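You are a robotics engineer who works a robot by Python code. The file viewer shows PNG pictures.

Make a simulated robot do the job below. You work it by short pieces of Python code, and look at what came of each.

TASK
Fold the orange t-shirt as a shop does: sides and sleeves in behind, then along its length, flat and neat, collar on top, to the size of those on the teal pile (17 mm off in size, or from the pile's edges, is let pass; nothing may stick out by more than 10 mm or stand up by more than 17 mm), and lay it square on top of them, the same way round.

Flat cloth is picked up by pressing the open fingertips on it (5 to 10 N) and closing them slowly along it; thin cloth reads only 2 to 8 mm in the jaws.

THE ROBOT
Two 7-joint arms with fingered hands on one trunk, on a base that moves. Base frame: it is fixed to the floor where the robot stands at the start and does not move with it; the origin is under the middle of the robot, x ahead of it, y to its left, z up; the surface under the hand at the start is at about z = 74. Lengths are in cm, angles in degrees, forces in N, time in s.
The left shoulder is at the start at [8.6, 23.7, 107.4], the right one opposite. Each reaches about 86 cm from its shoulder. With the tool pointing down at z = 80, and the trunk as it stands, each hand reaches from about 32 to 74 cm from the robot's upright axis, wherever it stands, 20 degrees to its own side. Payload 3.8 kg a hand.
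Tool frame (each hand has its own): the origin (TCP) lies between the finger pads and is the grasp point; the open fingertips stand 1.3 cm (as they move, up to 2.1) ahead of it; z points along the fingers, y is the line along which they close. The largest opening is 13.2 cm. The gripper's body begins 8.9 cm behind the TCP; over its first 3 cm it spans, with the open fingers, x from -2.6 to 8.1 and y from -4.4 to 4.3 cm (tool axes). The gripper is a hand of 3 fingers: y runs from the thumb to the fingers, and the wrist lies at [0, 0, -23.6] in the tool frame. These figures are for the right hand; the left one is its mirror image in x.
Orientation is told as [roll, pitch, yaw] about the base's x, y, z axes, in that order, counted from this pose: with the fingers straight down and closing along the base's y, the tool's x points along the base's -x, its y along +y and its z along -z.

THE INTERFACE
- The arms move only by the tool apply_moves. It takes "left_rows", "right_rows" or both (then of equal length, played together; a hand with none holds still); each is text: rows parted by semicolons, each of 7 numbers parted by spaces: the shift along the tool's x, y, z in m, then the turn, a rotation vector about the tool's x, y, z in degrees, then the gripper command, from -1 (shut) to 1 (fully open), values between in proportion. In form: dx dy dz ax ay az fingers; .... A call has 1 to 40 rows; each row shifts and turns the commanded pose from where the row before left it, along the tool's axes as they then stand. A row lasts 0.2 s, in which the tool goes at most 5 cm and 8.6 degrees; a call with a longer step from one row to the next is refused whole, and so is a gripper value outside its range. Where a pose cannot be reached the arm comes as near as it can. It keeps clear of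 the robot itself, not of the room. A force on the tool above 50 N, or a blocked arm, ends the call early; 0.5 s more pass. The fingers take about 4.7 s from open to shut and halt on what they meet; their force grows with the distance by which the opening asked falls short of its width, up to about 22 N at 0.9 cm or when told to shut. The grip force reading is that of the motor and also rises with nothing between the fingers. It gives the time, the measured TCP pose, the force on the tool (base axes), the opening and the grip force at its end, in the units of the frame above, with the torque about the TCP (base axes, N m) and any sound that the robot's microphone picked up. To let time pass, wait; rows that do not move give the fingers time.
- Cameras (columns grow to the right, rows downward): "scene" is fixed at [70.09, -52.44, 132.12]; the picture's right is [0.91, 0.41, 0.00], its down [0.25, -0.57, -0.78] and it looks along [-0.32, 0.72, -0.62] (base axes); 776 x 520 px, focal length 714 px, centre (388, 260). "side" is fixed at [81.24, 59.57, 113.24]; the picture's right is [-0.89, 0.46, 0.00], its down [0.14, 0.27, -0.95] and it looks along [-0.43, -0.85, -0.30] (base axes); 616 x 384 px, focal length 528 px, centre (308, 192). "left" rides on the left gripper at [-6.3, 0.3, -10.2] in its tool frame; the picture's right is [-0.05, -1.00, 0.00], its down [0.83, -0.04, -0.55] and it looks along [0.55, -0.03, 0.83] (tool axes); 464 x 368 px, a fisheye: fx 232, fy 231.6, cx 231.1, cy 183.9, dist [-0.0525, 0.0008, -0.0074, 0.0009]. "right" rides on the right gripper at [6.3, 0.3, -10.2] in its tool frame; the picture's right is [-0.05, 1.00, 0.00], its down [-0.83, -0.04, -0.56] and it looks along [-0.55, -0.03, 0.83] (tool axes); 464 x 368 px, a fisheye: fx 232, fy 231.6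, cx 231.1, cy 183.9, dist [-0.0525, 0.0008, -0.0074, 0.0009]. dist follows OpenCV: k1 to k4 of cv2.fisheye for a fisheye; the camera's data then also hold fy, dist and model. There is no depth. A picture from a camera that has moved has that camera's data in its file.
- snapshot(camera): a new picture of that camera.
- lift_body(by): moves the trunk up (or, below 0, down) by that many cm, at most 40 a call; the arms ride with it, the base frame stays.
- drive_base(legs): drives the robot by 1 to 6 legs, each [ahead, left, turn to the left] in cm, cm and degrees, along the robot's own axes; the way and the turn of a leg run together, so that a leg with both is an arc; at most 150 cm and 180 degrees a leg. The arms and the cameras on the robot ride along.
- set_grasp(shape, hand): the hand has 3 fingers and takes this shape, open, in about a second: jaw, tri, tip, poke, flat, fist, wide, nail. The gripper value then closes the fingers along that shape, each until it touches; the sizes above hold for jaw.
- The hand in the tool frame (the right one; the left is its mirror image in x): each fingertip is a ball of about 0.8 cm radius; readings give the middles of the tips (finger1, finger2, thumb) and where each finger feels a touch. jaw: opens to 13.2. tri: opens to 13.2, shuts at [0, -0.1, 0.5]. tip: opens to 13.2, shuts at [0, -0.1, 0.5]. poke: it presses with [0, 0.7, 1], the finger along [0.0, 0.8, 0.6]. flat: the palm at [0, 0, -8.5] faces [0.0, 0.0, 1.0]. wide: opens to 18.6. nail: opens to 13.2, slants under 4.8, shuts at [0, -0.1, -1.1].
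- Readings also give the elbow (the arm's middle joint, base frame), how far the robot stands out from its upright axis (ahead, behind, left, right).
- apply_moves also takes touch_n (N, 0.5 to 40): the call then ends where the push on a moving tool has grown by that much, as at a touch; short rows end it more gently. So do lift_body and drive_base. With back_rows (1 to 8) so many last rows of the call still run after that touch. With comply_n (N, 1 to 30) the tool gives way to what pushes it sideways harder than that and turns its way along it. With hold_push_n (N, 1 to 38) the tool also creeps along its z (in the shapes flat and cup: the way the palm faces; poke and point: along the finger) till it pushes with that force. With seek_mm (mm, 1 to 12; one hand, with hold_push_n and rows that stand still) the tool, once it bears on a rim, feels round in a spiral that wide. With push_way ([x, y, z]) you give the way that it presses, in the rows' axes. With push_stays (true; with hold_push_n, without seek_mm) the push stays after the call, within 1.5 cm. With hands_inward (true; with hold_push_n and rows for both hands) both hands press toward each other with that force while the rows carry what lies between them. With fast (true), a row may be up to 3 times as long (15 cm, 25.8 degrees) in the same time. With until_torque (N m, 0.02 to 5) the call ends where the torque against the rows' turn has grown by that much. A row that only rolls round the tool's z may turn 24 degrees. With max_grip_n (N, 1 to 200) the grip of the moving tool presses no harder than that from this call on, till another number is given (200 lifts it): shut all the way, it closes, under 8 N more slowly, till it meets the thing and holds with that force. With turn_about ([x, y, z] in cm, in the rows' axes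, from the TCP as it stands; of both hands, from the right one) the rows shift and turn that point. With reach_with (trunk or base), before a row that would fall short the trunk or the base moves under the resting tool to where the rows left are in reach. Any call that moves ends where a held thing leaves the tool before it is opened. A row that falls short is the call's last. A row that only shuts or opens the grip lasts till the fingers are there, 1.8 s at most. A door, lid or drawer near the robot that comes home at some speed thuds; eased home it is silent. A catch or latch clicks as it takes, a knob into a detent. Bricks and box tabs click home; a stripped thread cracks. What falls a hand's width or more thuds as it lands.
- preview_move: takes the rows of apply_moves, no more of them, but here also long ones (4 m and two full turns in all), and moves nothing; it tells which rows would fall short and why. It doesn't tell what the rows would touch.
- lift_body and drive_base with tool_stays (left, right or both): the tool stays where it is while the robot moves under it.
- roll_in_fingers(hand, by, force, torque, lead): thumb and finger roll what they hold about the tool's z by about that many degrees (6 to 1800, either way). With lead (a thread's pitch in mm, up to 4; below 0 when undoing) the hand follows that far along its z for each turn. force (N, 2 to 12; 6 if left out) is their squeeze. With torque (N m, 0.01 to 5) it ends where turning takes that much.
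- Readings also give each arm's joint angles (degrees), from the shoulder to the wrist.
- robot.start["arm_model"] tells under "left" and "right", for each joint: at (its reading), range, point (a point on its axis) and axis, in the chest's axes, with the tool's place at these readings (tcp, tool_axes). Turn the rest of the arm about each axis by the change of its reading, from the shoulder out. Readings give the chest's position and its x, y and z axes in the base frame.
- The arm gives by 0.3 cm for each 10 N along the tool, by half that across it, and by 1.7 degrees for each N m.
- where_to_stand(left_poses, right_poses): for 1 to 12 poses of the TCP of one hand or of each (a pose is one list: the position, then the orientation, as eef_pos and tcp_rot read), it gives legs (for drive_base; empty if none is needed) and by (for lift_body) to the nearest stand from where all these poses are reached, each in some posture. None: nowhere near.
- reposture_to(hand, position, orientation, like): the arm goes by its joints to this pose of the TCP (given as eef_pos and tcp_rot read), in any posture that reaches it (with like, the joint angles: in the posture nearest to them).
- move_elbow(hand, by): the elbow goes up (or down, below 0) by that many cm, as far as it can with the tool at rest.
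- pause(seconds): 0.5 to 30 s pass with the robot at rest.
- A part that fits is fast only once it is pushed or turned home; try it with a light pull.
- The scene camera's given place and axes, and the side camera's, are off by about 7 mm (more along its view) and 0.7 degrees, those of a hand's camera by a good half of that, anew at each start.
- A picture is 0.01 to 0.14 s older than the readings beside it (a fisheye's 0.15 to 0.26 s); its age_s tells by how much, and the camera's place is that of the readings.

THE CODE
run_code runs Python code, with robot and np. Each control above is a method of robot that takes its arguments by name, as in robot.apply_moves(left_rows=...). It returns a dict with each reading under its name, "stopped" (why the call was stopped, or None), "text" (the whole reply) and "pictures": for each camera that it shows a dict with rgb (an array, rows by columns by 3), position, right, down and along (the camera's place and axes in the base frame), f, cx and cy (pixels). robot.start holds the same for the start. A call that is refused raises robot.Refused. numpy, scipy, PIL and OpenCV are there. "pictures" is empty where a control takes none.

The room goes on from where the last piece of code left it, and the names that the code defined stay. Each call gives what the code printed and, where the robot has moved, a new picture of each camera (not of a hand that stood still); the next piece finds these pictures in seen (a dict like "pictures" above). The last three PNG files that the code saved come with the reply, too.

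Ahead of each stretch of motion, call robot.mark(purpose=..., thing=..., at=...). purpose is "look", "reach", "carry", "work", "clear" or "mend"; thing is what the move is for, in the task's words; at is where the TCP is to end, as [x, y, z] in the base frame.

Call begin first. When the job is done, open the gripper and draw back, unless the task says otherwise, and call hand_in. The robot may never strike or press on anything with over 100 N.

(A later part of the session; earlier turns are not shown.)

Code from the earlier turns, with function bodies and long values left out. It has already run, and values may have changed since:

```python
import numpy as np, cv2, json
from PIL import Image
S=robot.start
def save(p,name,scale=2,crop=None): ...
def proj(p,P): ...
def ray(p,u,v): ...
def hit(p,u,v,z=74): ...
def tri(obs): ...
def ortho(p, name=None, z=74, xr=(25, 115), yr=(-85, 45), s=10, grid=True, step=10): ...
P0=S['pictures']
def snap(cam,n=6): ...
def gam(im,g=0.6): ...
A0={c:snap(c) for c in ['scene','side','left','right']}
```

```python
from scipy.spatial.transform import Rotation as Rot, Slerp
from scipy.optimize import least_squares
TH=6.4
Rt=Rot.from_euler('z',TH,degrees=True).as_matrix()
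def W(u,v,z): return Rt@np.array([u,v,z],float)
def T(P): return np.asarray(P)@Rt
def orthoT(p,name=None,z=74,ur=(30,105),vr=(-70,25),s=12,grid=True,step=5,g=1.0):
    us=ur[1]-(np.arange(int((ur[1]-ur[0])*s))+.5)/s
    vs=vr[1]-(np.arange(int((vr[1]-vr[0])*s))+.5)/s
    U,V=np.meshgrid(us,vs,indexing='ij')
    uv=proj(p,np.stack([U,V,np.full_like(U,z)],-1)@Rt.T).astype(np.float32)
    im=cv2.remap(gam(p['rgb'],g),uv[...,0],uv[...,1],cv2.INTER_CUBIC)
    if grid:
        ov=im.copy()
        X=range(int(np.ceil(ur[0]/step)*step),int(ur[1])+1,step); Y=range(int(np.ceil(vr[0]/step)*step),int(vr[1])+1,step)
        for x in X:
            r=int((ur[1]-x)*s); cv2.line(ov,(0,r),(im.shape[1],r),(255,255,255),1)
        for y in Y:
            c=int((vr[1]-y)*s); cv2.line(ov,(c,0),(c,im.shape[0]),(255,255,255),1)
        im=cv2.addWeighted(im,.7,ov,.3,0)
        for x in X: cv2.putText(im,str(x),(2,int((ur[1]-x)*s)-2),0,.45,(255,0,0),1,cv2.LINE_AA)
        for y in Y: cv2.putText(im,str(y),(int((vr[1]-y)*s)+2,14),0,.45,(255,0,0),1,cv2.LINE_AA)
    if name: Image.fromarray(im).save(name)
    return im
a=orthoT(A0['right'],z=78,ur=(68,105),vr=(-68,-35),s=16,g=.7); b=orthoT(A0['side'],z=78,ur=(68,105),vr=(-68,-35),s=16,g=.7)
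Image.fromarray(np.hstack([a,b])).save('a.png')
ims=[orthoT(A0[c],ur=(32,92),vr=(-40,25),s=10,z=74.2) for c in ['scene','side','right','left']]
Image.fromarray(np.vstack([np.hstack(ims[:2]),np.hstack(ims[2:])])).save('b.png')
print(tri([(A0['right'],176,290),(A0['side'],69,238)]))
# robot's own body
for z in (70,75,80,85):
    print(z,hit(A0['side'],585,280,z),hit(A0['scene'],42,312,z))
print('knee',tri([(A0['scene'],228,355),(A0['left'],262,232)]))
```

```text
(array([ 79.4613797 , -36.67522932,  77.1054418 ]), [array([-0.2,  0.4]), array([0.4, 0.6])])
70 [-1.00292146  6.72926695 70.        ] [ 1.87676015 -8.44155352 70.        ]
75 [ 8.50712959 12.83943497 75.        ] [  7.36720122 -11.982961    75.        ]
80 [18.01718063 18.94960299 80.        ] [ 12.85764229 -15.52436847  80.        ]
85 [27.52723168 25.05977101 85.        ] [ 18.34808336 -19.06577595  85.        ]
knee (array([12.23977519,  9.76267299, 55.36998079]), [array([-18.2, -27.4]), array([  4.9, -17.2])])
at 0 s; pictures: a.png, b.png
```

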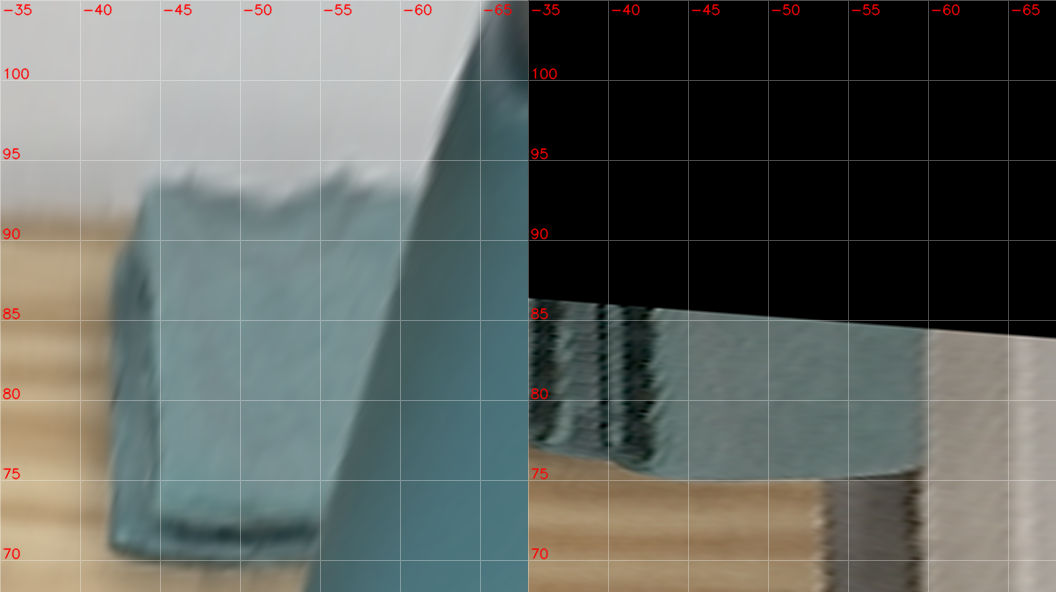

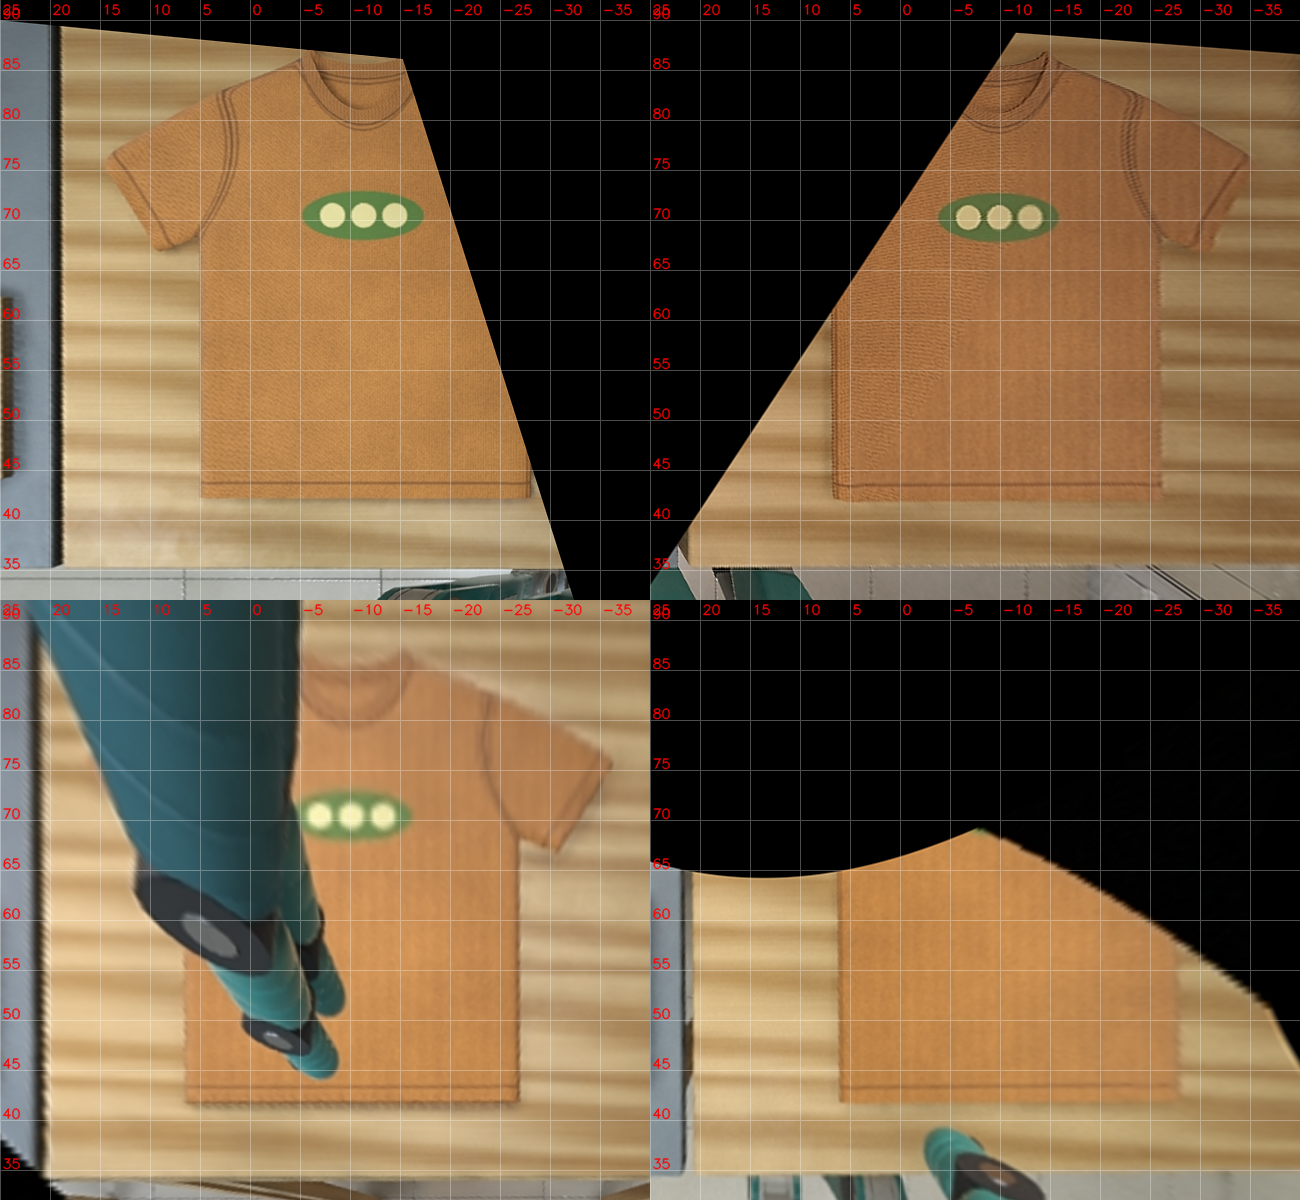

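```python
R0=np.diag([-1.,1.,-1.])
def Rrpy(rpy): return Rot.from_euler('xyz',rpy,degrees=True).as_matrix()@R0
def rpyR(R): return Rot.from_matrix(R@R0).as_euler('xyz',degrees=True)
def RT(yaw=0,fw=0,lf=0):
    "tool rotation in the table frame: yaw about the tool's axis; fingers point fw degrees forward (+u) and lf degrees to the left (+v)"
    return Rt@Rot.from_rotvec(np.radians([lf,-fw,0])).as_matrix()@Rot.from_euler('z',yaw,degrees=True).as_matrix()@R0
def PT(u,v,z,yaw=0,fw=0,lf=0): return (W(u,v,z),RT(yaw,fw,lf))
def plist(p): return [float(x) for x in list(p[0])+list(rpyR(p[1]))]
last=dict(S)
def cur(h): return (np.array(last[h+'_eef_pos'],float),Rrpy(last[h+'_tcp_rot']))
AM=S['arm_model']
def fk(h,q):
    m=AM[h]; R=np.eye(3); t=np.zeros(3); pts=[]
    for i in range(7):
        p=np.array(m['point'][i]); a=np.array(m['axis'][i]); a=a/np.linalg.norm(a)
        pts.append(R@p+t)
        Ri=Rot.from_rotvec(a*np.radians(q[i]-m['at'][i])).as_matrix()
        t=t+R@(p-Ri@p); R=R@Ri
    return R@np.array(m['tcp'])+t, R@np.array(m['tool_axes']).T, np.array(pts)
def chest_at(u,v,head=0,dz=0):
    Rb=Rt@Rot.from_euler('z',head,degrees=True).as_matrix()
    return W(u,v,0)+Rb@np.array([4.11,0,107.42+dz]), Rb@np.array(S['chest axes']).T
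def ik(h,pose,ch,q0=None,wq=0.01):
    c,Rc=ch; p=Rc.T@(pose[0]-c); R=Rc.T@pose[1]
    rg=np.array(AM[h]['range']); q0=np.array(AM[h]['at'] if q0 is None else q0,float)
    def f(q):
        a,b,_=fk(h,q)
        return np.r_[a-p,Rot.from_matrix(R.T@b).as_rotvec()*30,wq*(q-q0)*.3]
    s=least_squares(f,np.clip(q0,rg[:,0]+2.1,rg[:,1]-2.1),bounds=(rg[:,0]+2,rg[:,1]-2))
    r=f(s.x); pts=fk(h,s.x)[2]@Rc.T+c
    return s.x,np.linalg.norm(r[:3]),np.degrees(np.linalg.norm(r[3:6])/30),pts
def chk(h,poses,ch,q=None):
    for p in poses:
        q,e,er,pts=ik(h,p,ch,q)
        print(h,np.round(T(p[0]),0),'q',np.round(q).astype(int),'err %.1f %.1f'%(e,er),'elb',np.round(T(pts[3])).astype(int))
    return q
for ub in (8,12):
  for yaw in (90,-90):
    print('base',ub,'yaw',yaw)
    ch=chest_at(ub,-10)
    for h,v in (('left',4.3),('right',-24.5)):
        chk(h,[PT(45,v,85,yaw/2),PT(45,v,76,yaw),PT(47,v,95,yaw,20),PT(48,v,110,yaw,45),PT(46,v,122,yaw,60),PT(60,v,113,yaw,45),PT(76,v,95,yaw,20),PT(82,v,77,yaw,0)],ch)
```

```text
base 8 yaw 90
left [45.  4. 85.] q [ 84  59 -45 133 -93 107  44] err 0.0 0.0 elb [ 42  33 100]
left [45.  4. 76.] q [  71   55  -48  131 -110  103   83] err 0.0 0.0 elb [39 33 94]
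left [47.  4. 95.] q [ 97  60 -38 142 -92 113  97] err 0.0 0.0 elb [ 43  32 107]
left [ 48.   4. 110.] q [126  68 -43 142 -89 113  99] err 0.6 0.9 elb [ 41  32 120]
left [ 46.   4. 122.] q [149  72 -48 138 -87 113  95] err 0.0 0.0 elb [ 36  32 128]
left [ 60.   4. 113.] q [ 130   72  -59  123 -101   98   78] err 0.0 0.0 elb [ 40  33 121]
left [76.  4. 95.] q [ 115   52  -68   75 -101   86   49] err 0.0 0.0 elb [ 47  25 112]
left [82.  4. 77.] q [110  21 -77  11 -89  80  14] err 2.5 3.7 elb [ 49   9 104]
right [ 45. -24.  85.] q [  85   60  -46  134   88 -105  -46] err 0.0 0.0 elb [ 42 -53 101]
right [ 45. -24.  76.] q [ 79  60 -58 131  73 -95 -94] err 0.0 0.0 elb [ 40 -54  98]
right [ 47. -24.  95.] q [  98   62  -39  142   88 -112  -83] err 0.0 0.0 elb [ 43 -52 107]
right [ 48. -24. 110.] q [ 126   68  -42  142   91 -113  -81] err 0.6 0.9 elb [ 41 -52 120]
right [ 46. -24. 122.] q [ 149   73  -47  139   93 -113  -85] err 0.0 0.0 elb [ 35 -52 127]
right [ 60. -24. 113.] q [ 130   72  -59  123   79  -98 -102] err 0.0 0.0 elb [ 39 -53 121]
right [ 76. -24.  95.] q [ 115   52  -68   75   79  -86 -131] err 0.0 0.0 elb [ 47 -45 112]
right [ 82. -24.  77.] q [ 110   21  -76   11   90  -80 -166] err 2.5 3.6 elb [ 49 -29 104]
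base 8 yaw -90
left [45.  4. 85.] q [ 85  60 -46 133 -92 105 -46] err 0.0 0.0 elb [ 42  33 101]
left [45.  4. 76.] q [  79   60  -59  131 -107   95  -94] err 0.0 0.0 elb [40 34 98]
left [47.  4. 95.] q [100  64 -43 142 -91 109 -82] err 0.0 0.0 elb [ 43  33 109]
left [ 48.   4. 110.] q [126  68 -42 142 -89 113 -81] err 0.6 0.9 elb [ 41  32 120]
left [ 46.   4. 122.] q [149  72 -48 138 -87 113 -85] err 0.0 0.0 elb [ 36  32 128]
left [ 60.   4. 113.] q [ 130   72  -59  123 -101   98 -102] err 0.0 0.0 elb [ 40  33 121]
left [76.  4. 95.] q [ 115   52  -68   75 -101   86 -131] err 0.0 0.0 elb [ 47  25 112]
left [82.  4. 77.] q [ 110   21  -77   11  -89   80 -166] err 2.5 3.7 elb [ 49   9 104]
right [ 45. -24.  85.] q [  84   59  -45  133   87 -106   44] err 0.0 0.0 elb [ 42 -53 100]
right [ 45. -24.  76.] q [  71   55  -49  131   70 -103   83] err 0.0 0.0 elb [ 39 -53  94]
right [ 47. -24.  95.] q [  96   61  -38  142   88 -113   97] err 0.0 0.0 elb [ 43 -52 107]
right [ 48. -24. 110.] q [ 126   68  -42  142   91 -113   99] err 0.6 0.9 elb [ 41 -52 120]
right [ 46. -24. 122.] q [ 149   73  -47  139   93 -113   95] err 0.0 0.0 elb [ 35 -52 127]
right [ 60. -24. 113.] q [130  72 -59 123  79 -98  78] err 0.0 0.0 elb [ 39 -53 121]
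right [ 76. -24.  95.] q [115  52 -68  75  79 -86  49] err 0.0 0.0 elb [ 47 -45 112]
right [ 82. -24.  77.] q [110  21 -75  11  89 -80  14] err 2.5 3.6 elb [ 49 -29 104]
base 12 yaw 90
left [45.  4. 85.] q [ 84  59 -45 141 -91 106  52] err 0.0 0.0 elb [ 46  33 100]
left [45.  4. 76.] q [  70   55  -50  139 -110  104   90] err 0.0 0.0 elb [42 33 93]
left [47.  4. 95.] q [102  59 -41 142 -86 113 103] err 2.1 3.1 elb [ 48  31 109]
left [ 48.   4. 110.] q [135  67 -45 142 -79 113 105] err 2.1 3.0 elb [ 44  30 123]
left [ 46.   4. 122.] q [157  72 -49 141 -78 113 102] err 0.0 0.0 elb [ 37  31 130]
left [ 60.   4. 113.] q [136  74 -62 129 -96  98  84] err 0.0 0.0 elb [ 42  33 123]
left [76.  4. 95.] q [117  58 -72  88 -98  85  57] err 0.0 0.0 elb [ 49  28 114]
left [82.  4. 77.] q [109  22 -72  15 -94  84  16] err 0.1 0.1 elb [ 53  10 104]
right [ 45. -24.  85.] q [  84   60  -45  141   89 -106  -38] err 0.0 0.0 elb [ 45 -53 101]
right [ 45. -24.  76.] q [ 77  60 -60 139  72 -96 -87] err 0.0 0.0 elb [ 44 -54  98]
right [ 47. -24.  95.] q [ 102   60  -40  142   94 -113  -78] err 2.2 3.2 elb [ 48 -51 108]
right [ 48. -24. 110.] q [ 134   67  -44  142  101 -113  -76] err 2.1 3.1 elb [ 44 -51 123]
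right [ 46. -24. 122.] q [ 157   73  -49  141  102 -113  -79] err 0.0 0.0 elb [ 37 -52 130]
right [ 60. -24. 113.] q [136  75 -61 129  84 -98 -96] err 0.0 0.0 elb [ 42 -54 123]
right [ 76. -24.  95.] q [ 117   58  -72   88   82  -85 -123] err 0.0 0.0 elb [ 49 -48 114]
right [ 82. -24.  77.] q [ 109   22  -72   16   86  -84 -163] err 0.0 0.1 elb [ 53 -30 104]
base 12 yaw -90
left [45.  4. 85.] q [ 84  59 -46 141 -91 106 -38] err 0.0 0.0 elb [ 46  33 101]
left [45.  4. 76.] q [  78   60  -60  139 -108   96  -87] err 0.0 0.0 elb [44 34 98]
left [47.  4. 95.] q [102  59 -41 142 -86 113 -77] err 2.1 3.1 elb [ 48  31 108]
left [ 48.   4. 110.] q [135  67 -45 142 -79 113 -75] err 2.1 3.0 elb [ 44  30 123]
left [ 46.   4. 122.] q [157  72 -49 141 -78 113 -78] err 0.0 0.0 elb [ 37  31 130]
left [ 60.   4. 113.] q [136  74 -62 129 -96  98 -96] err 0.0 0.0 elb [ 42  33 123]
left [76.  4. 95.] q [ 117   58  -72   88  -98   85 -123] err 0.0 0.0 elb [ 49  28 114]
left [82.  4. 77.] q [ 109   22  -72   15  -94   84 -164] err 0.1 0.1 elb [ 53  10 104]
right [ 45. -24.  85.] q [  83   59  -45  141   89 -106   52] err 0.0 0.0 elb [ 45 -53 100]
right [ 45. -24.  76.] q [  69   56  -50  139   70 -104   90] err 0.0 0.0 elb [ 42 -54  93]
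right [ 47. -24.  95.] q [ 102   60  -40  142   94 -113  102] err 2.2 3.2 elb [ 48 -51 108]
right [ 48. -24. 110.] q [ 134   67  -44  142  101 -113  104] err 2.1 3.1 elb [ 44 -51 123]
right [ 46. -24. 122.] q [ 157   73  -49  141  102 -113  101] err 0.0 0.0 elb [ 37 -52 130]
right [ 60. -24. 113.] q [136  75 -61 129  84 -98  84] err 0.0 0.0 elb [ 42 -54 123]
right [ 76. -24.  95.] q [117  58 -72  88  82 -85  57] err 0.0 0.0 elb [ 49 -48 114]
right [ 82. -24.  77.] q [109  22 -72  16  86 -84  16] err 0.0 0.1 elb [ 53 -30 104]
at 0 s; pictures: none, as the robot has not moved
```

```python
from scipy.interpolate import PchipInterpolator
G={'left':13.2,'right':13.2}   # commanded opening
def gval(w): return float(np.clip(w/6.6-1,-1,1))
def rows_of(start,poses,ws):
    p,R=start; out=[]
    for (p2,R2),w in zip(poses,ws):
        d=R.T@(p2-p)/100; a=np.degrees(Rot.from_matrix(R.T@R2).as_rotvec())
        out.append('%.5f %.5f %.5f %.3f %.3f %.3f %.4f'%(*d,*a,gval(w))); p,R=p2,R2
    return '; '.join(out)
def state(h):
    "u,v,z,yaw,fw,lf,w of a hand in the table frame"
    p,R=cur(h); M=Rt.T@R@R0; z=M[:,2]
    ax=np.cross([0,0,1],z); s=np.linalg.norm(ax); rv=ax/max(s,1e-9)*np.arctan2(s,z[2])
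    Y=Rot.from_rotvec(rv).as_matrix().T@M
    return np.array([*T(p),np.degrees(np.arctan2(Y[1,0],Y[0,0])),-np.degrees(rv[1]),np.degrees(rv[0]),G[h]])
def spline(keys,ts,n,ease=True):
    keys=np.array(keys,float); ts=np.array(ts,float)/ts[-1]
    s=np.arange(1,n+1)/n
    if ease:
        a=min(.25,3.0/n); tt=np.linspace(0,1,2001); vel=np.minimum(1,np.minimum(tt,1-tt)/a+.08); cs=np.cumsum(vel); cs=(cs-cs[0])/(cs[-1]-cs[0]); s=np.interp(s,tt,cs)
    if len(keys)==2: return keys[0]+s[:,None]*(keys[1]-keys[0])
    return PchipInterpolator(ts,keys,axis=0)(s)
def show(r):
    print('t',r.get('clock'),'stopped',r.get('stopped'))
    for h in ('left','right'):
        print(' ',h,np.round(state(h)[:6],1),'w',r[h+'_gripper_width'],'gf',r[h+'_grip_force'],'F',r[h+'_force'],'q',np.round(r[h+'_joint angles']).astype(int).tolist())
    extra=[l for l in r['text'].split('\n') if any(k in l.lower() for k in ('short','sound','touch','heard','blocked','stop'))]
    for l in extra: print('   >',l[:300])
def mk(L=None,Rr=None):
    kw={}
    for h,K in (('left',L),('right',Rr)):
        if K is not None:
            kw[h+'_rows']=rows_of(cur(h),[PT(*k[:6]) for k in K],[k[6] for k in K])
    return kw
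def play(L=None,Rr=None,quiet=False,**opt):
    global last
    r=robot.apply_moves(**mk(L,Rr),**opt); last=r
    if L is not None: G['left']=float(L[-1][6])
    if Rr is not None: G['right']=float(Rr[-1][6])
    if not quiet: show(r)
    return r
def prev(L=None,Rr=None):
    r=robot.preview_move(**mk(L,Rr)); print('preview:',r['text'][:900] if isinstance(r,dict) else r); return r
def path(h,keys,ts,n,ease=True):
    s0=state(h); k0=np.array(keys[0],float)
    s0[3]+=360*np.round((k0[3]-s0[3])/360)
    return spline([s0]+list(keys),[0]+list(ts),n,ease)
print(state('left'),state('right'))
L=path('left',[[45.4,4.2,79,90,0,0,4]],[1],19)
Rr=path('right',[[45.4,-24.3,79,-90,0,0,4]],[1],19)
prev(L,Rr)
# whole flip from this stand
KL=[[45.4,4.2,76.2,90,0,0,0],[45,4.7,95,90,15,0,0],[42,5.2,110,90,38,0,0],[40,6.2,120,90,55,0,0],[50,6.2,112,90,42,0,0],[62,6.2,103,90,25,0,0]]
KR=[[k[0],k[1]-28.5,k[2],-90,k[4],0,0] for k in KL]
prev(KL,KR);
```

```text
[ 5.07295620e+01  1.64477335e+01  9.39100000e+01 -6.00008727e+00
 -8.89992369e-02  1.09905076e-01  1.32000000e+01] [ 3.51678453e+01 -2.55795359e+01  9.38400000e+01 -6.10008727e+00
  8.88072809e-02 -1.10060241e-01  1.32000000e+01]
preview: every row is in reach
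left fingertips at the last pose, as now bent (base frame): [[37.1, 9.6, 78.4], [37.4, 7.2, 78.4], [52.1, 10.1, 78.6]]
right fingertips at the last pose, as now bent (base frame): [[55.0, -17.1, 78.5], [55.3, -19.5, 78.5], [40.4, -19.9, 78.6]]
preview: every row is in reach
left fingertips at the last pose, as now bent (base frame): [[54.3, 13.6, 99.4], [54.6, 11.2, 99.4], [67.8, 13.9, 105.8]]
right fingertips at the last pose, as now bent (base frame): [[70.8, -13.3, 105.7], [71.1, -15.7, 105.7], [57.5, -16.0, 99.5]]
at 0 s; pictures: scene, side
```

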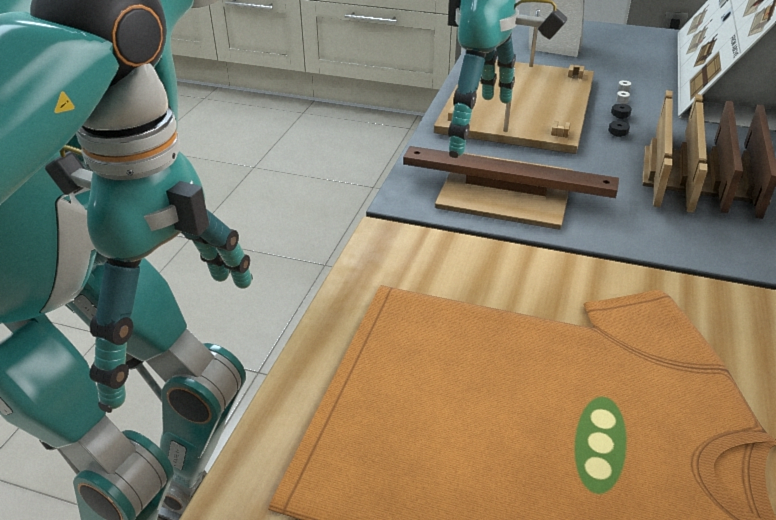

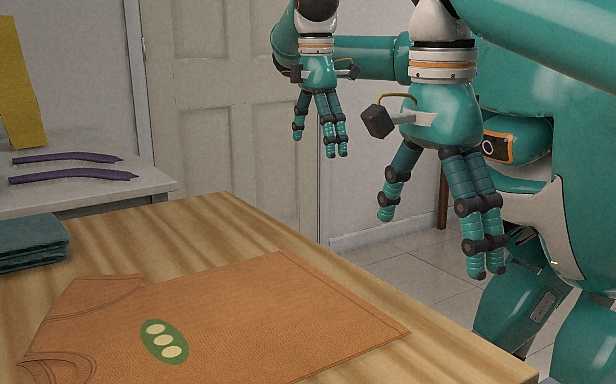

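```python
robot.mark(purpose='reach',thing='hem of the orange t-shirt',at=[float(x) for x in W(45.4,-24.3,76.2)])
L=path('left',[[45.4,4.2,78.2,90,0,0,4]],[1],20)
Rr=path('right',[[45.4,-24.3,78.2,-90,0,0,4]],[1],20)
r=play(L,Rr)
print(r['text'])
```

```text
t 4.5 stopped None
  left [45.4  4.3 78.2 90.3  0.1  0.1] w 4.02 gf 0.0 F [0.1, -0.5, 0.2] q [92, 51, -64, 113, -102, 93, 87]
  right [ 45.4 -24.3  78.1 -89.8  -0.1   0.2] w 3.84 gf 0.1 F [-0.6, 0.1, -0.6] q [83, 63, -55, 111, 80, -93, 58]
clock: 4.5
left_eef_pos: [44.65, 9.29, 78.17]
left_tcp_rot: [-0.1, -0.1, 96.7]
left_force: [0.1, -0.5, 0.2]
left_torque: [0.1, 0.02, 0.01]
left_gripper_width: 4.02
left_grip_force: 0.0
left_shape: jaw
left_fingertips: [[-1.27, 2.66, 0.58], [1.26, 2.74, 0.49], [-0.03, -2.9, 0.38]]
left_joint angles: [91.7, 51.1, -63.7, 113.1, -101.6, 93.4, 87.1]
left_elbow: [36.81, 38.09, 100.7]
right_eef_pos: [47.87, -19.08, 78.14]
right_tcp_rot: [-0.1, 0.2, -83.4]
right_force: [-0.6, 0.1, -0.6]
right_torque: [-0.02, -0.09, -0.01]
right_gripper_width: 3.84
right_grip_force: 0.1
right_shape: jaw
right_fingertips: [[1.17, 2.82, 0.56], [-1.25, 2.78, 0.58], [0.04, -2.9, 0.38]]
right_joint angles: [83.1, 63.3, -55.2, 111.0, 79.5, -92.6, 57.7]
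right_elbow: [32.4, -44.69, 100.9]
left joints allow a turn about the tool's z of: [260.0, -90.0]
right joints allow a turn about the tool's z of: [120.0, -230.0]
trunk travel left (down, up): [-37.5, 10.7]
robot x, y, heading: [-0.02, -0.02, -0.0]
stands out: [55.0, 28.0, 44.0, 51.0]
chest position: [4.1, -0.01, 107.39]
chest axes: [[0.8926, 0.0, -0.4508], [0.0, 1.0, -0.0001], [0.4508, 0.0001, 0.8926]]
at 4 s; pictures: scene, right, left, side
```

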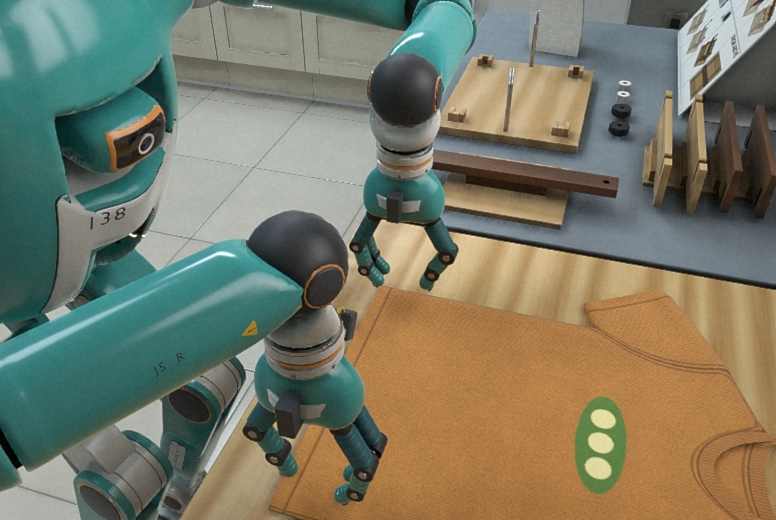

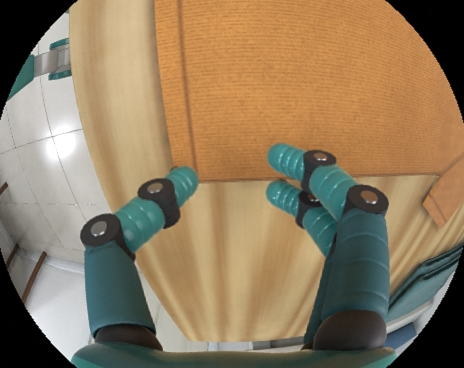

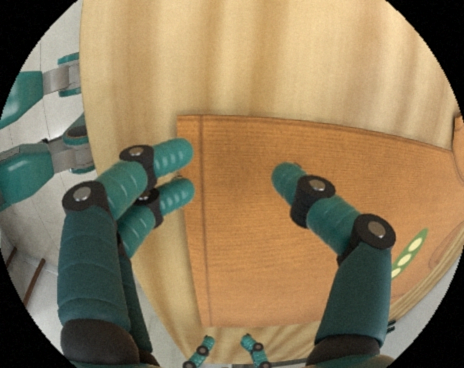

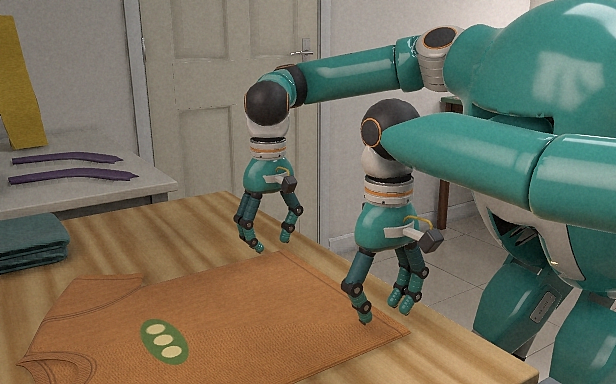

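```python
def tips(h):
    p,R=cur(h); return np.array([T(p+R@np.array(t)) for t in last[h+'_fingertips']])
def drawtips(im,ur,vr,s,hs=('left','right')):
    for h in hs:
        for t in tips(h):
            cv2.circle(im,(int((vr[1]-t[1])*s),int((ur[1]-t[0])*s)),int(.8*s),(0,0,255),1,cv2.LINE_AA)
    return im
a=drawtips(orthoT(seen['left'],ur=(36,56),vr=(-6,12),s=30,step=2,z=74.2),(36,56),(-6,12),30)
b=drawtips(orthoT(seen['right'],ur=(36,56),vr=(-34,-16),s=30,step=2,z=74.2),(36,56),(-34,-16),30)
Image.fromarray(np.hstack([a,b])).save('a.png')
print(tips('left'),tips('right'))
A1={c:snap(c,3) for c in ['scene','side']}
def marktips(p,scale=4,crop=None):
    im=cv2.resize(p['rgb'],None,fx=scale,fy=scale,interpolation=cv2.INTER_CUBIC)
    for h in ('left','right'):
        for t in tips(h):
            q=proj(p,Rt@t); cv2.circle(im,(int((q[0]+.5)*scale),int((q[1]+.5)*scale)),3,(255,0,0),-1)
    if crop: im=im[crop[1]*scale:crop[3]*scale,crop[0]*scale:crop[2]*scale]
    return im
Image.fromarray(marktips(A1['scene'],4,(240,230,480,520))).save('b.png')
Image.fromarray(marktips(A1['side'],5,(220,200,440,350))).save('c.png')
```

```text
[[42.74168175  5.51209484 77.58757577]
 [42.67477369  2.98155684 77.67302019]
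 [48.30774251  4.30085781 77.79511496]] [[ 48.25975329 -23.1153118   77.57916653]
 [ 48.22816577 -25.53535249  77.55078912]
 [ 42.54405773 -24.26592659  77.76520394]]
at 4 s; pictures: a.png, b.png, c.png
```

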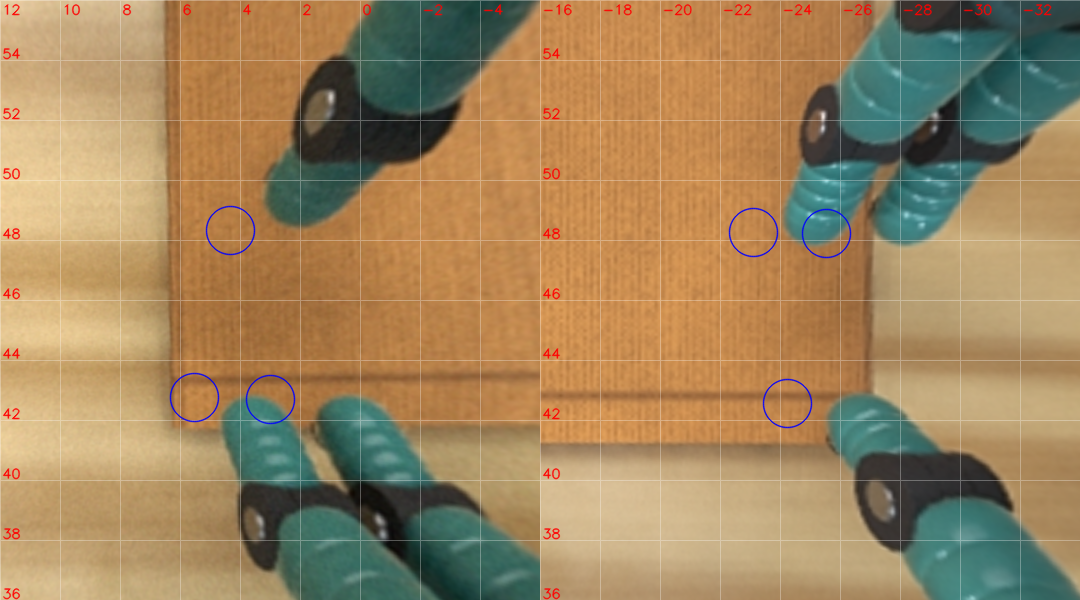

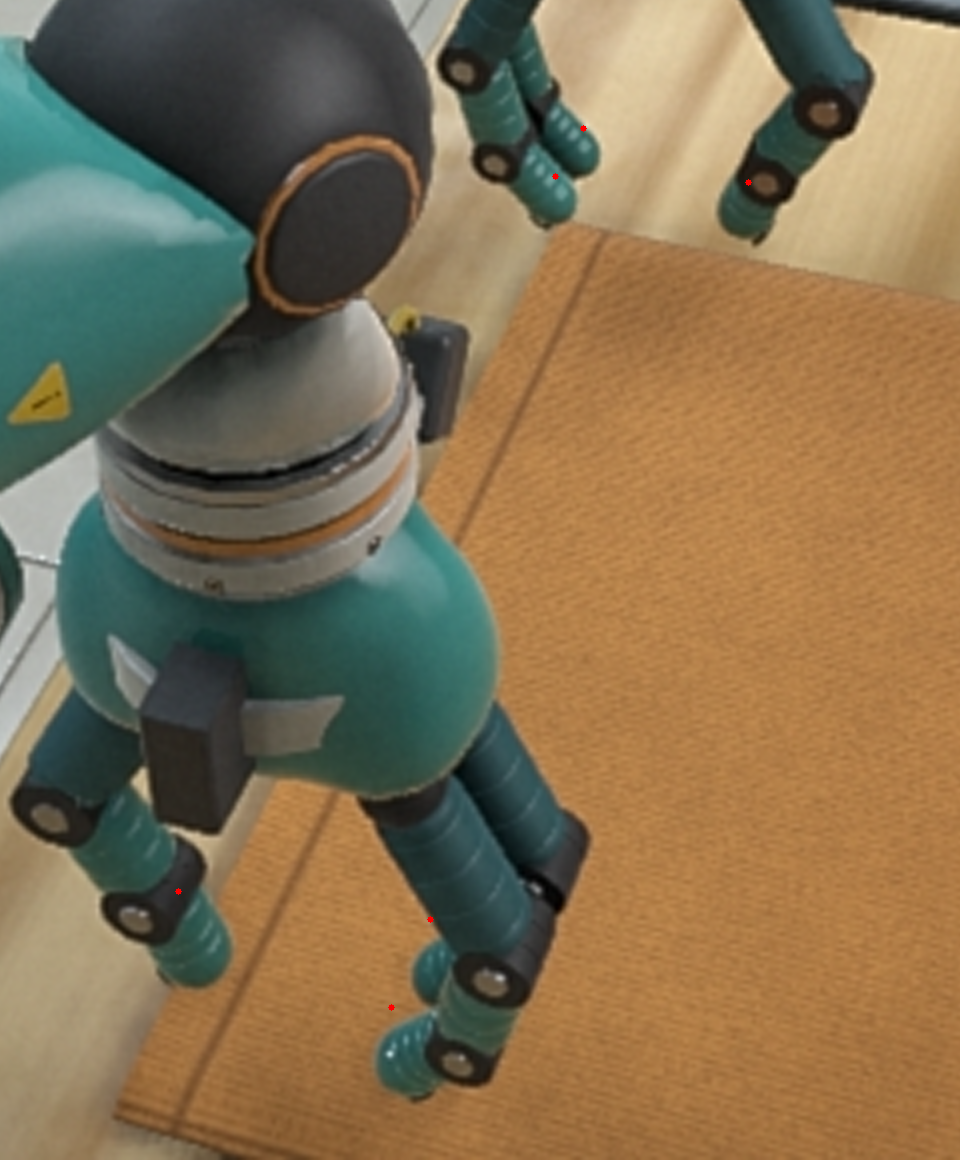

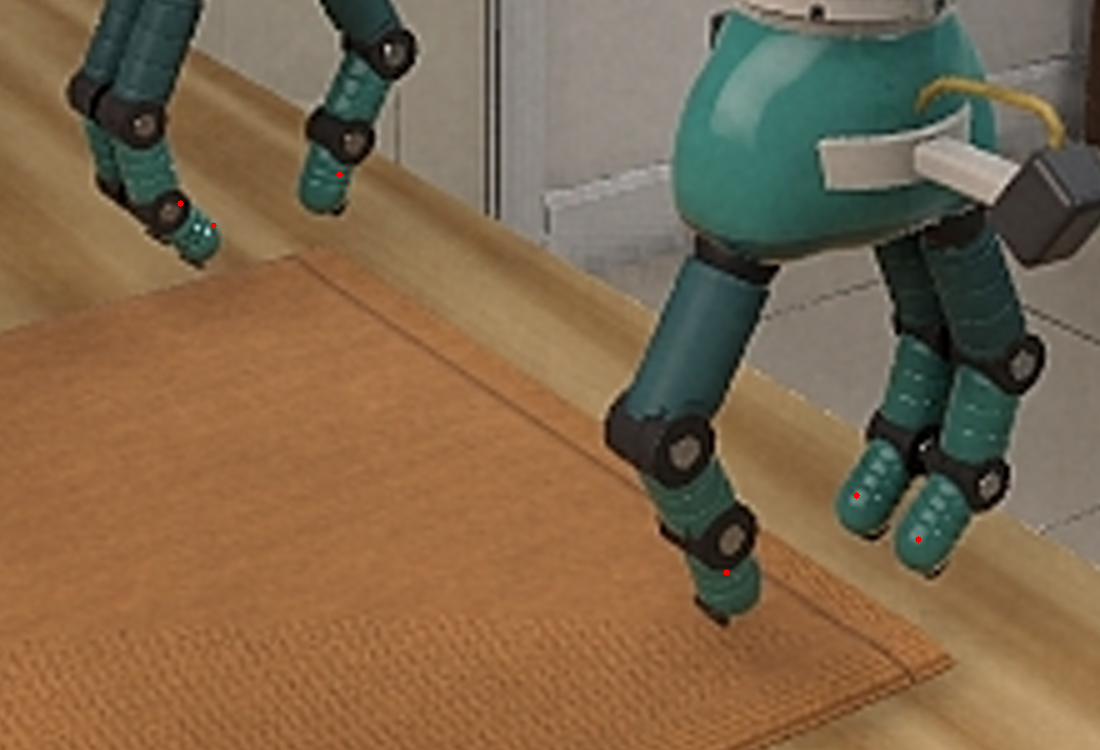

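```python
L=path('left',[[45.2,4.2,76.2,90,0,0,4]],[1],4)
Rr=path('right',[[44.8,-24.5,76.2,-90,0,0,4]],[1],4)
r=play(L,Rr,touch_n=4)
def still(hs,ws,**opt):
    "rows with no shift, only the opening"
    global last
    kw={h+'_rows':'; '.join('0 0 0 0 0 0 %.4f'%gval(w) for w in (ws[h] if isinstance(ws,dict) else ws)) for h in hs}
    r=robot.apply_moves(**kw,**opt); last=r
    for h in hs: G[h]=float((ws[h] if isinstance(ws,dict) else ws)[-1])
    show(r); return r
r=still(('left','right'),[4]*6,hold_push_n=7)
print(r['text'])
```

```text
t 5.8 stopped None
  left [45.2  4.1 76.2 89.6  0.1  0.1] w 3.96 gf 0.0 F [-0.5, 0.0, 0.3] q [90, 50, -65, 112, -104, 92, 86]
  right [ 44.8 -24.5  76.2 -90.2   0.1  -0.2] w 3.84 gf 0.1 F [0.3, 0.0, 0.0] q [81, 63, -56, 112, 77, -91, 59]
t 7.5 stopped None
  left [45.2  4.1 75.5 89.6  0.   0.1] w 4.05 gf 0.1 F [0.5, 0.2, 7.1] q [89, 50, -65, 112, -105, 91, 86]
  right [ 44.8 -24.5  75.6 -90.3   0.1  -0.2] w 4.08 gf 0.1 F [-0.2, -0.1, 6.7] q [80, 63, -56, 112, 76, -90, 58]
clock: 7.5
left_eef_pos: [44.41, 9.15, 75.51]
left_tcp_rot: [0.0, -0.1, 96.0]
left_force: [0.5, 0.2, 7.1]
left_mean force: [0.28, 0.08, 3.99]
left_torque: [0.05, 0.16, 0.0]
left_gripper_width: 4.05
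left_grip_force: 0.1
left_shape: jaw
left_fingertips: [[-1.24, 2.74, 0.52], [1.23, 2.84, 0.51], [-0.03, -2.9, 0.38]]
left_joint angles: [89.4, 50.0, -65.4, 112.1, -104.7, 91.3, 86.1]
left_elbow: [36.5, 37.99, 99.19]
right_eef_pos: [47.22, -19.37, 75.64]
right_tcp_rot: [0.1, -0.2, -83.9]
right_force: [-0.2, -0.1, 6.7]
right_mean force: [-0.12, -0.04, 4.87]
right_torque: [-0.01, 0.13, 0.0]
right_gripper_width: 4.08
right_grip_force: 0.1
right_shape: jaw
right_fingertips: [[1.26, 2.83, 0.44], [-1.19, 2.75, 0.46], [0.04, -2.9, 0.38]]
right_joint angles: [80.4, 63.0, -56.4, 111.5, 76.4, -90.5, 58.3]
right_elbow: [31.81, -44.89, 99.7]
left joints allow a turn about the tool's z of: [260.0, -90.0]
right joints allow a turn about the tool's z of: [120.0, -230.0]
trunk travel left (down, up): [-37.5, 10.7]
robot x, y, heading: [-0.02, -0.02, -0.0]
stands out: [54.0, 28.0, 44.0, 52.0]
chest position: [4.04, 0.0, 107.4]
chest axes: [[0.893, 0.0, -0.45], [0.0, 1.0, -0.0001], [0.45, 0.0001, 0.893]]
at 8 s; pictures: scene, right, left, side
```

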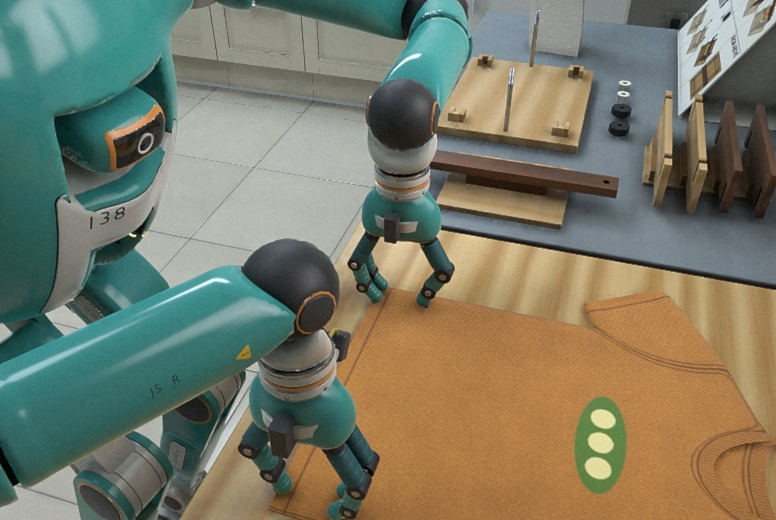

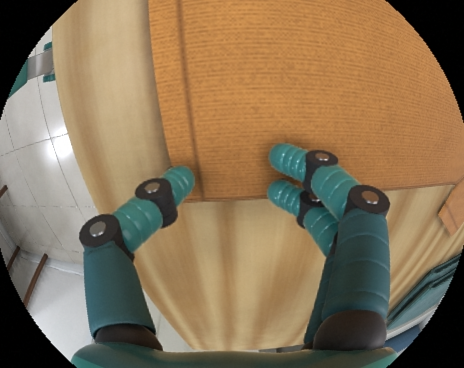

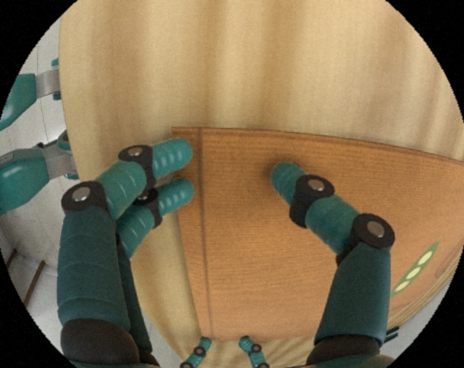

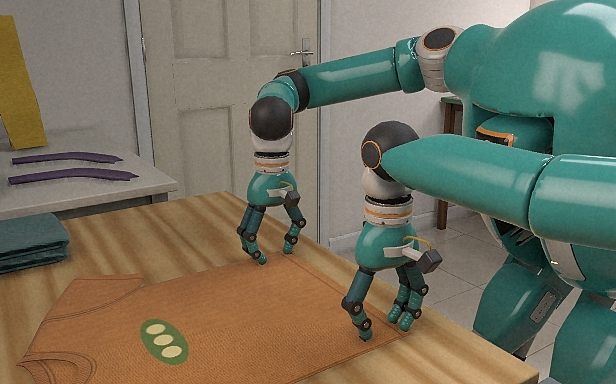

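```python
r=still(('left','right'),list(np.linspace(3.67,0,12))+[0,0],hold_push_n=7)
print([l for l in r['text'].split('\n') if 'finger' in l or 'feel' in l])
def hands(sc=4,crop=(130,100,340,270),pics=None):
    pics=pics or r['pictures']
    ims=[cv2.resize(pics[h]['rgb'][crop[1]:crop[3],crop[0]:crop[2]],None,fx=sc,fy=sc,interpolation=cv2.INTER_CUBIC) for h in ('left','right') if h in pics]
    Image.fromarray(np.hstack(ims)).save('a.png')
hands(3.5)
save(snap('side',3),'b.png',5,(220,200,440,370))
```

```text
t 12.9 stopped None
  left [45.1  4.1 75.3 89.6  0.1 -0. ] w 0.81 gf 21.6 F [-0.7, -0.3, 7.3] q [89, 50, -66, 112, -105, 91, 86]
  right [ 44.8 -24.6  75.5 -90.3   0.4  -0.2] w 0.63 gf 22.1 F [1.5, 0.5, 6.4] q [80, 63, -56, 112, 76, -90, 58]
['left_fingertips: [[-1.22, 0.86, 0.25], [1.19, 0.75, 0.36], [-0.02, -0.67, 0.05]]', 'right_fingertips: [[1.18, 0.86, 0.26], [-1.22, 0.81, 0.38], [0.03, -0.56, 0.13]]']
Traceback (most recent call last):
  File "code10", line 8, in <module>
    hands(3.5)
    ~~~~~^^^^^
  File "code10", line 7, in hands
    Image.fromarray(np.hstack(ims)).save('a.png')
                    ~~~~~~~~~^^^^^
ValueError: need at least one array to concatenate
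at 13 s; pictures: scene, right, left, side
```

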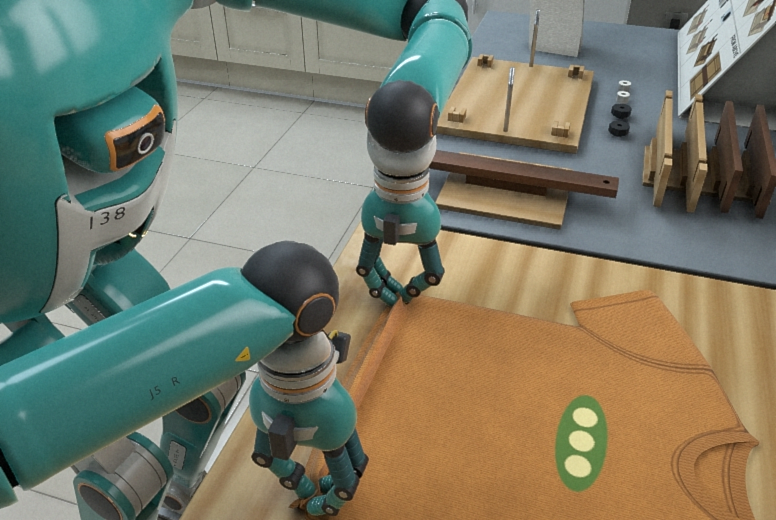

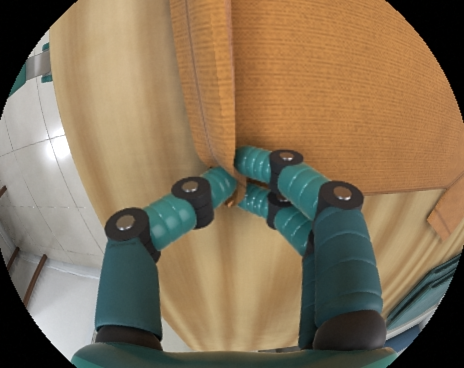

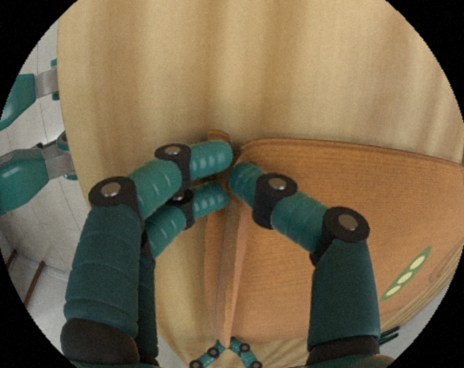

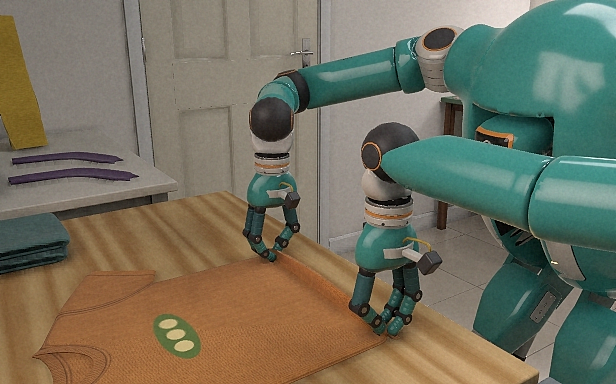

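```python
def hands(sc=3.5,crop=(130,100,340,270),name='a.png',hs=('left','right')):
    ims=[cv2.resize(snap(h,3)['rgb'][crop[1]:crop[3],crop[0]:crop[2]],None,fx=sc,fy=sc,interpolation=cv2.INTER_CUBIC) for h in hs]
    Image.fromarray(np.hstack(ims)).save(name)
hands(5,(165,110,305,250))
save(snap('side',3),'b.png',6,(230,220,430,360))
```

```text
at 13 s; pictures: a.png, b.png
```

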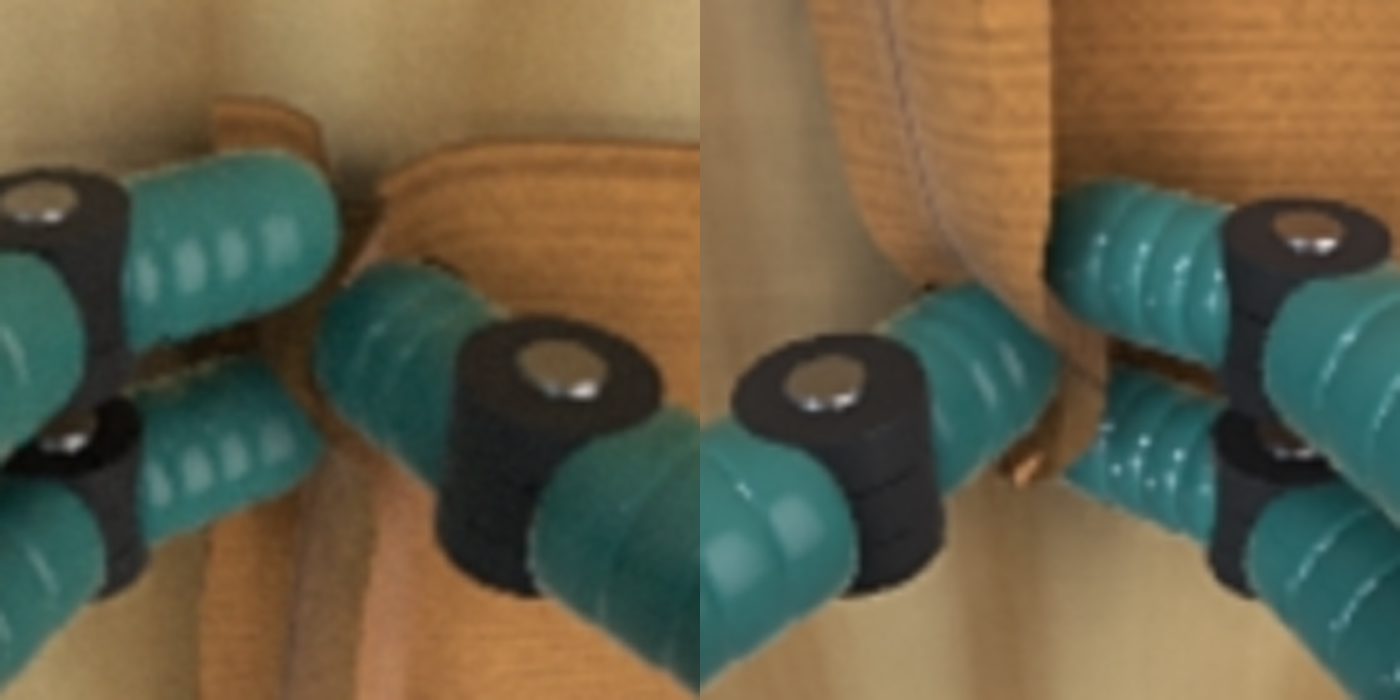

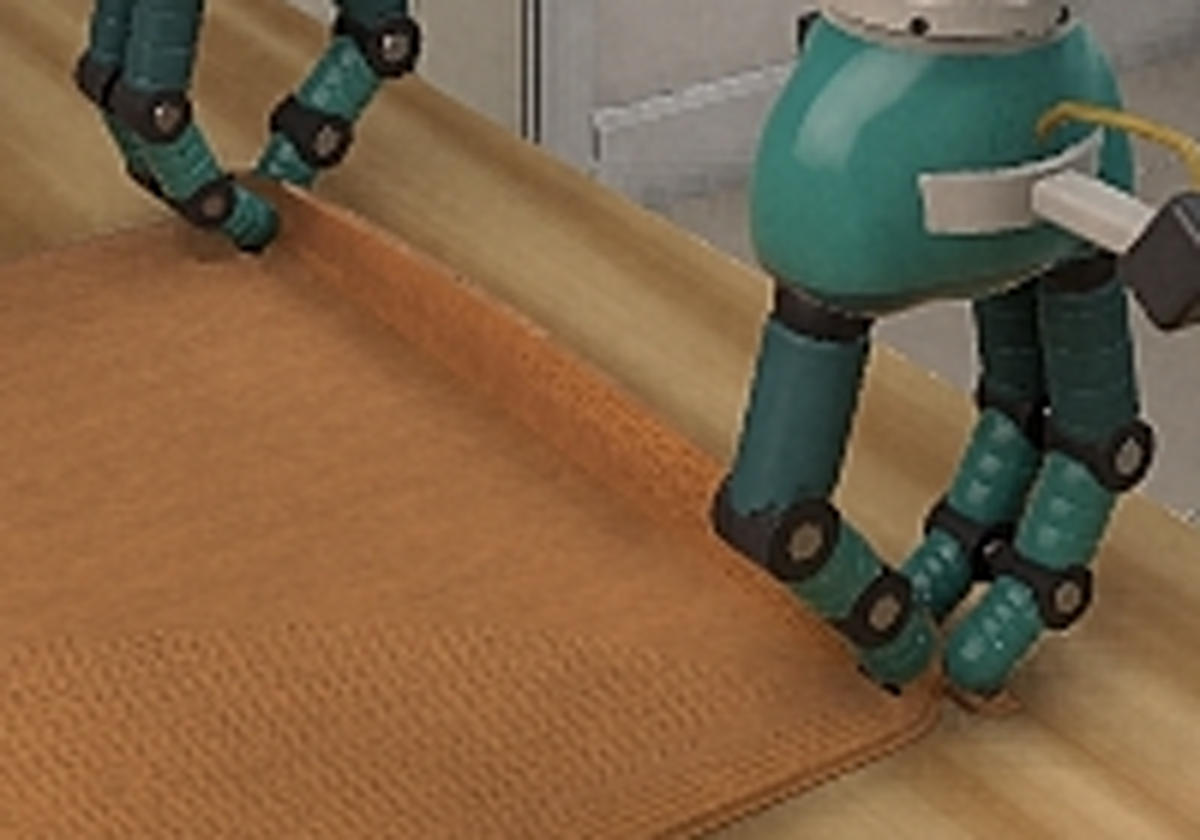

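```python
robot.mark(purpose='work',thing='orange t-shirt: turn it face down',at=[float(x) for x in W(85,-22.5,77)])
KL=[[44.5,4.4,84,90,5,0,0],[42.5,5.0,97,90,20,0,0],[41,5.4,106,90,33,0,0]]
KR=[[k[0]-.2,k[1]-28.7,k[2],-90,k[4],0,0] for k in KL]
L=path('left',KL,[9,22,31],14); Rr=path('right',KR,[9,22,31],14)
r=play(L,Rr)
```

```text
t 16.1 stopped None
  left [ 41.2   5.6 105.7  90.1  32.7  -0. ] w 0.75 gf 21.8 F [0.3, -0.7, -0.2] q [138, 63, -66, 135, -84, 102, 109]
  right [ 40.9 -23.4 105.6 -89.9  32.8  -0. ] w 0.51 gf 22.0 F [0.4, 1.0, 0.0] q [109, 81, -37, 138, 93, -101, 76]
at 16 s; pictures: scene, right, left, side
```

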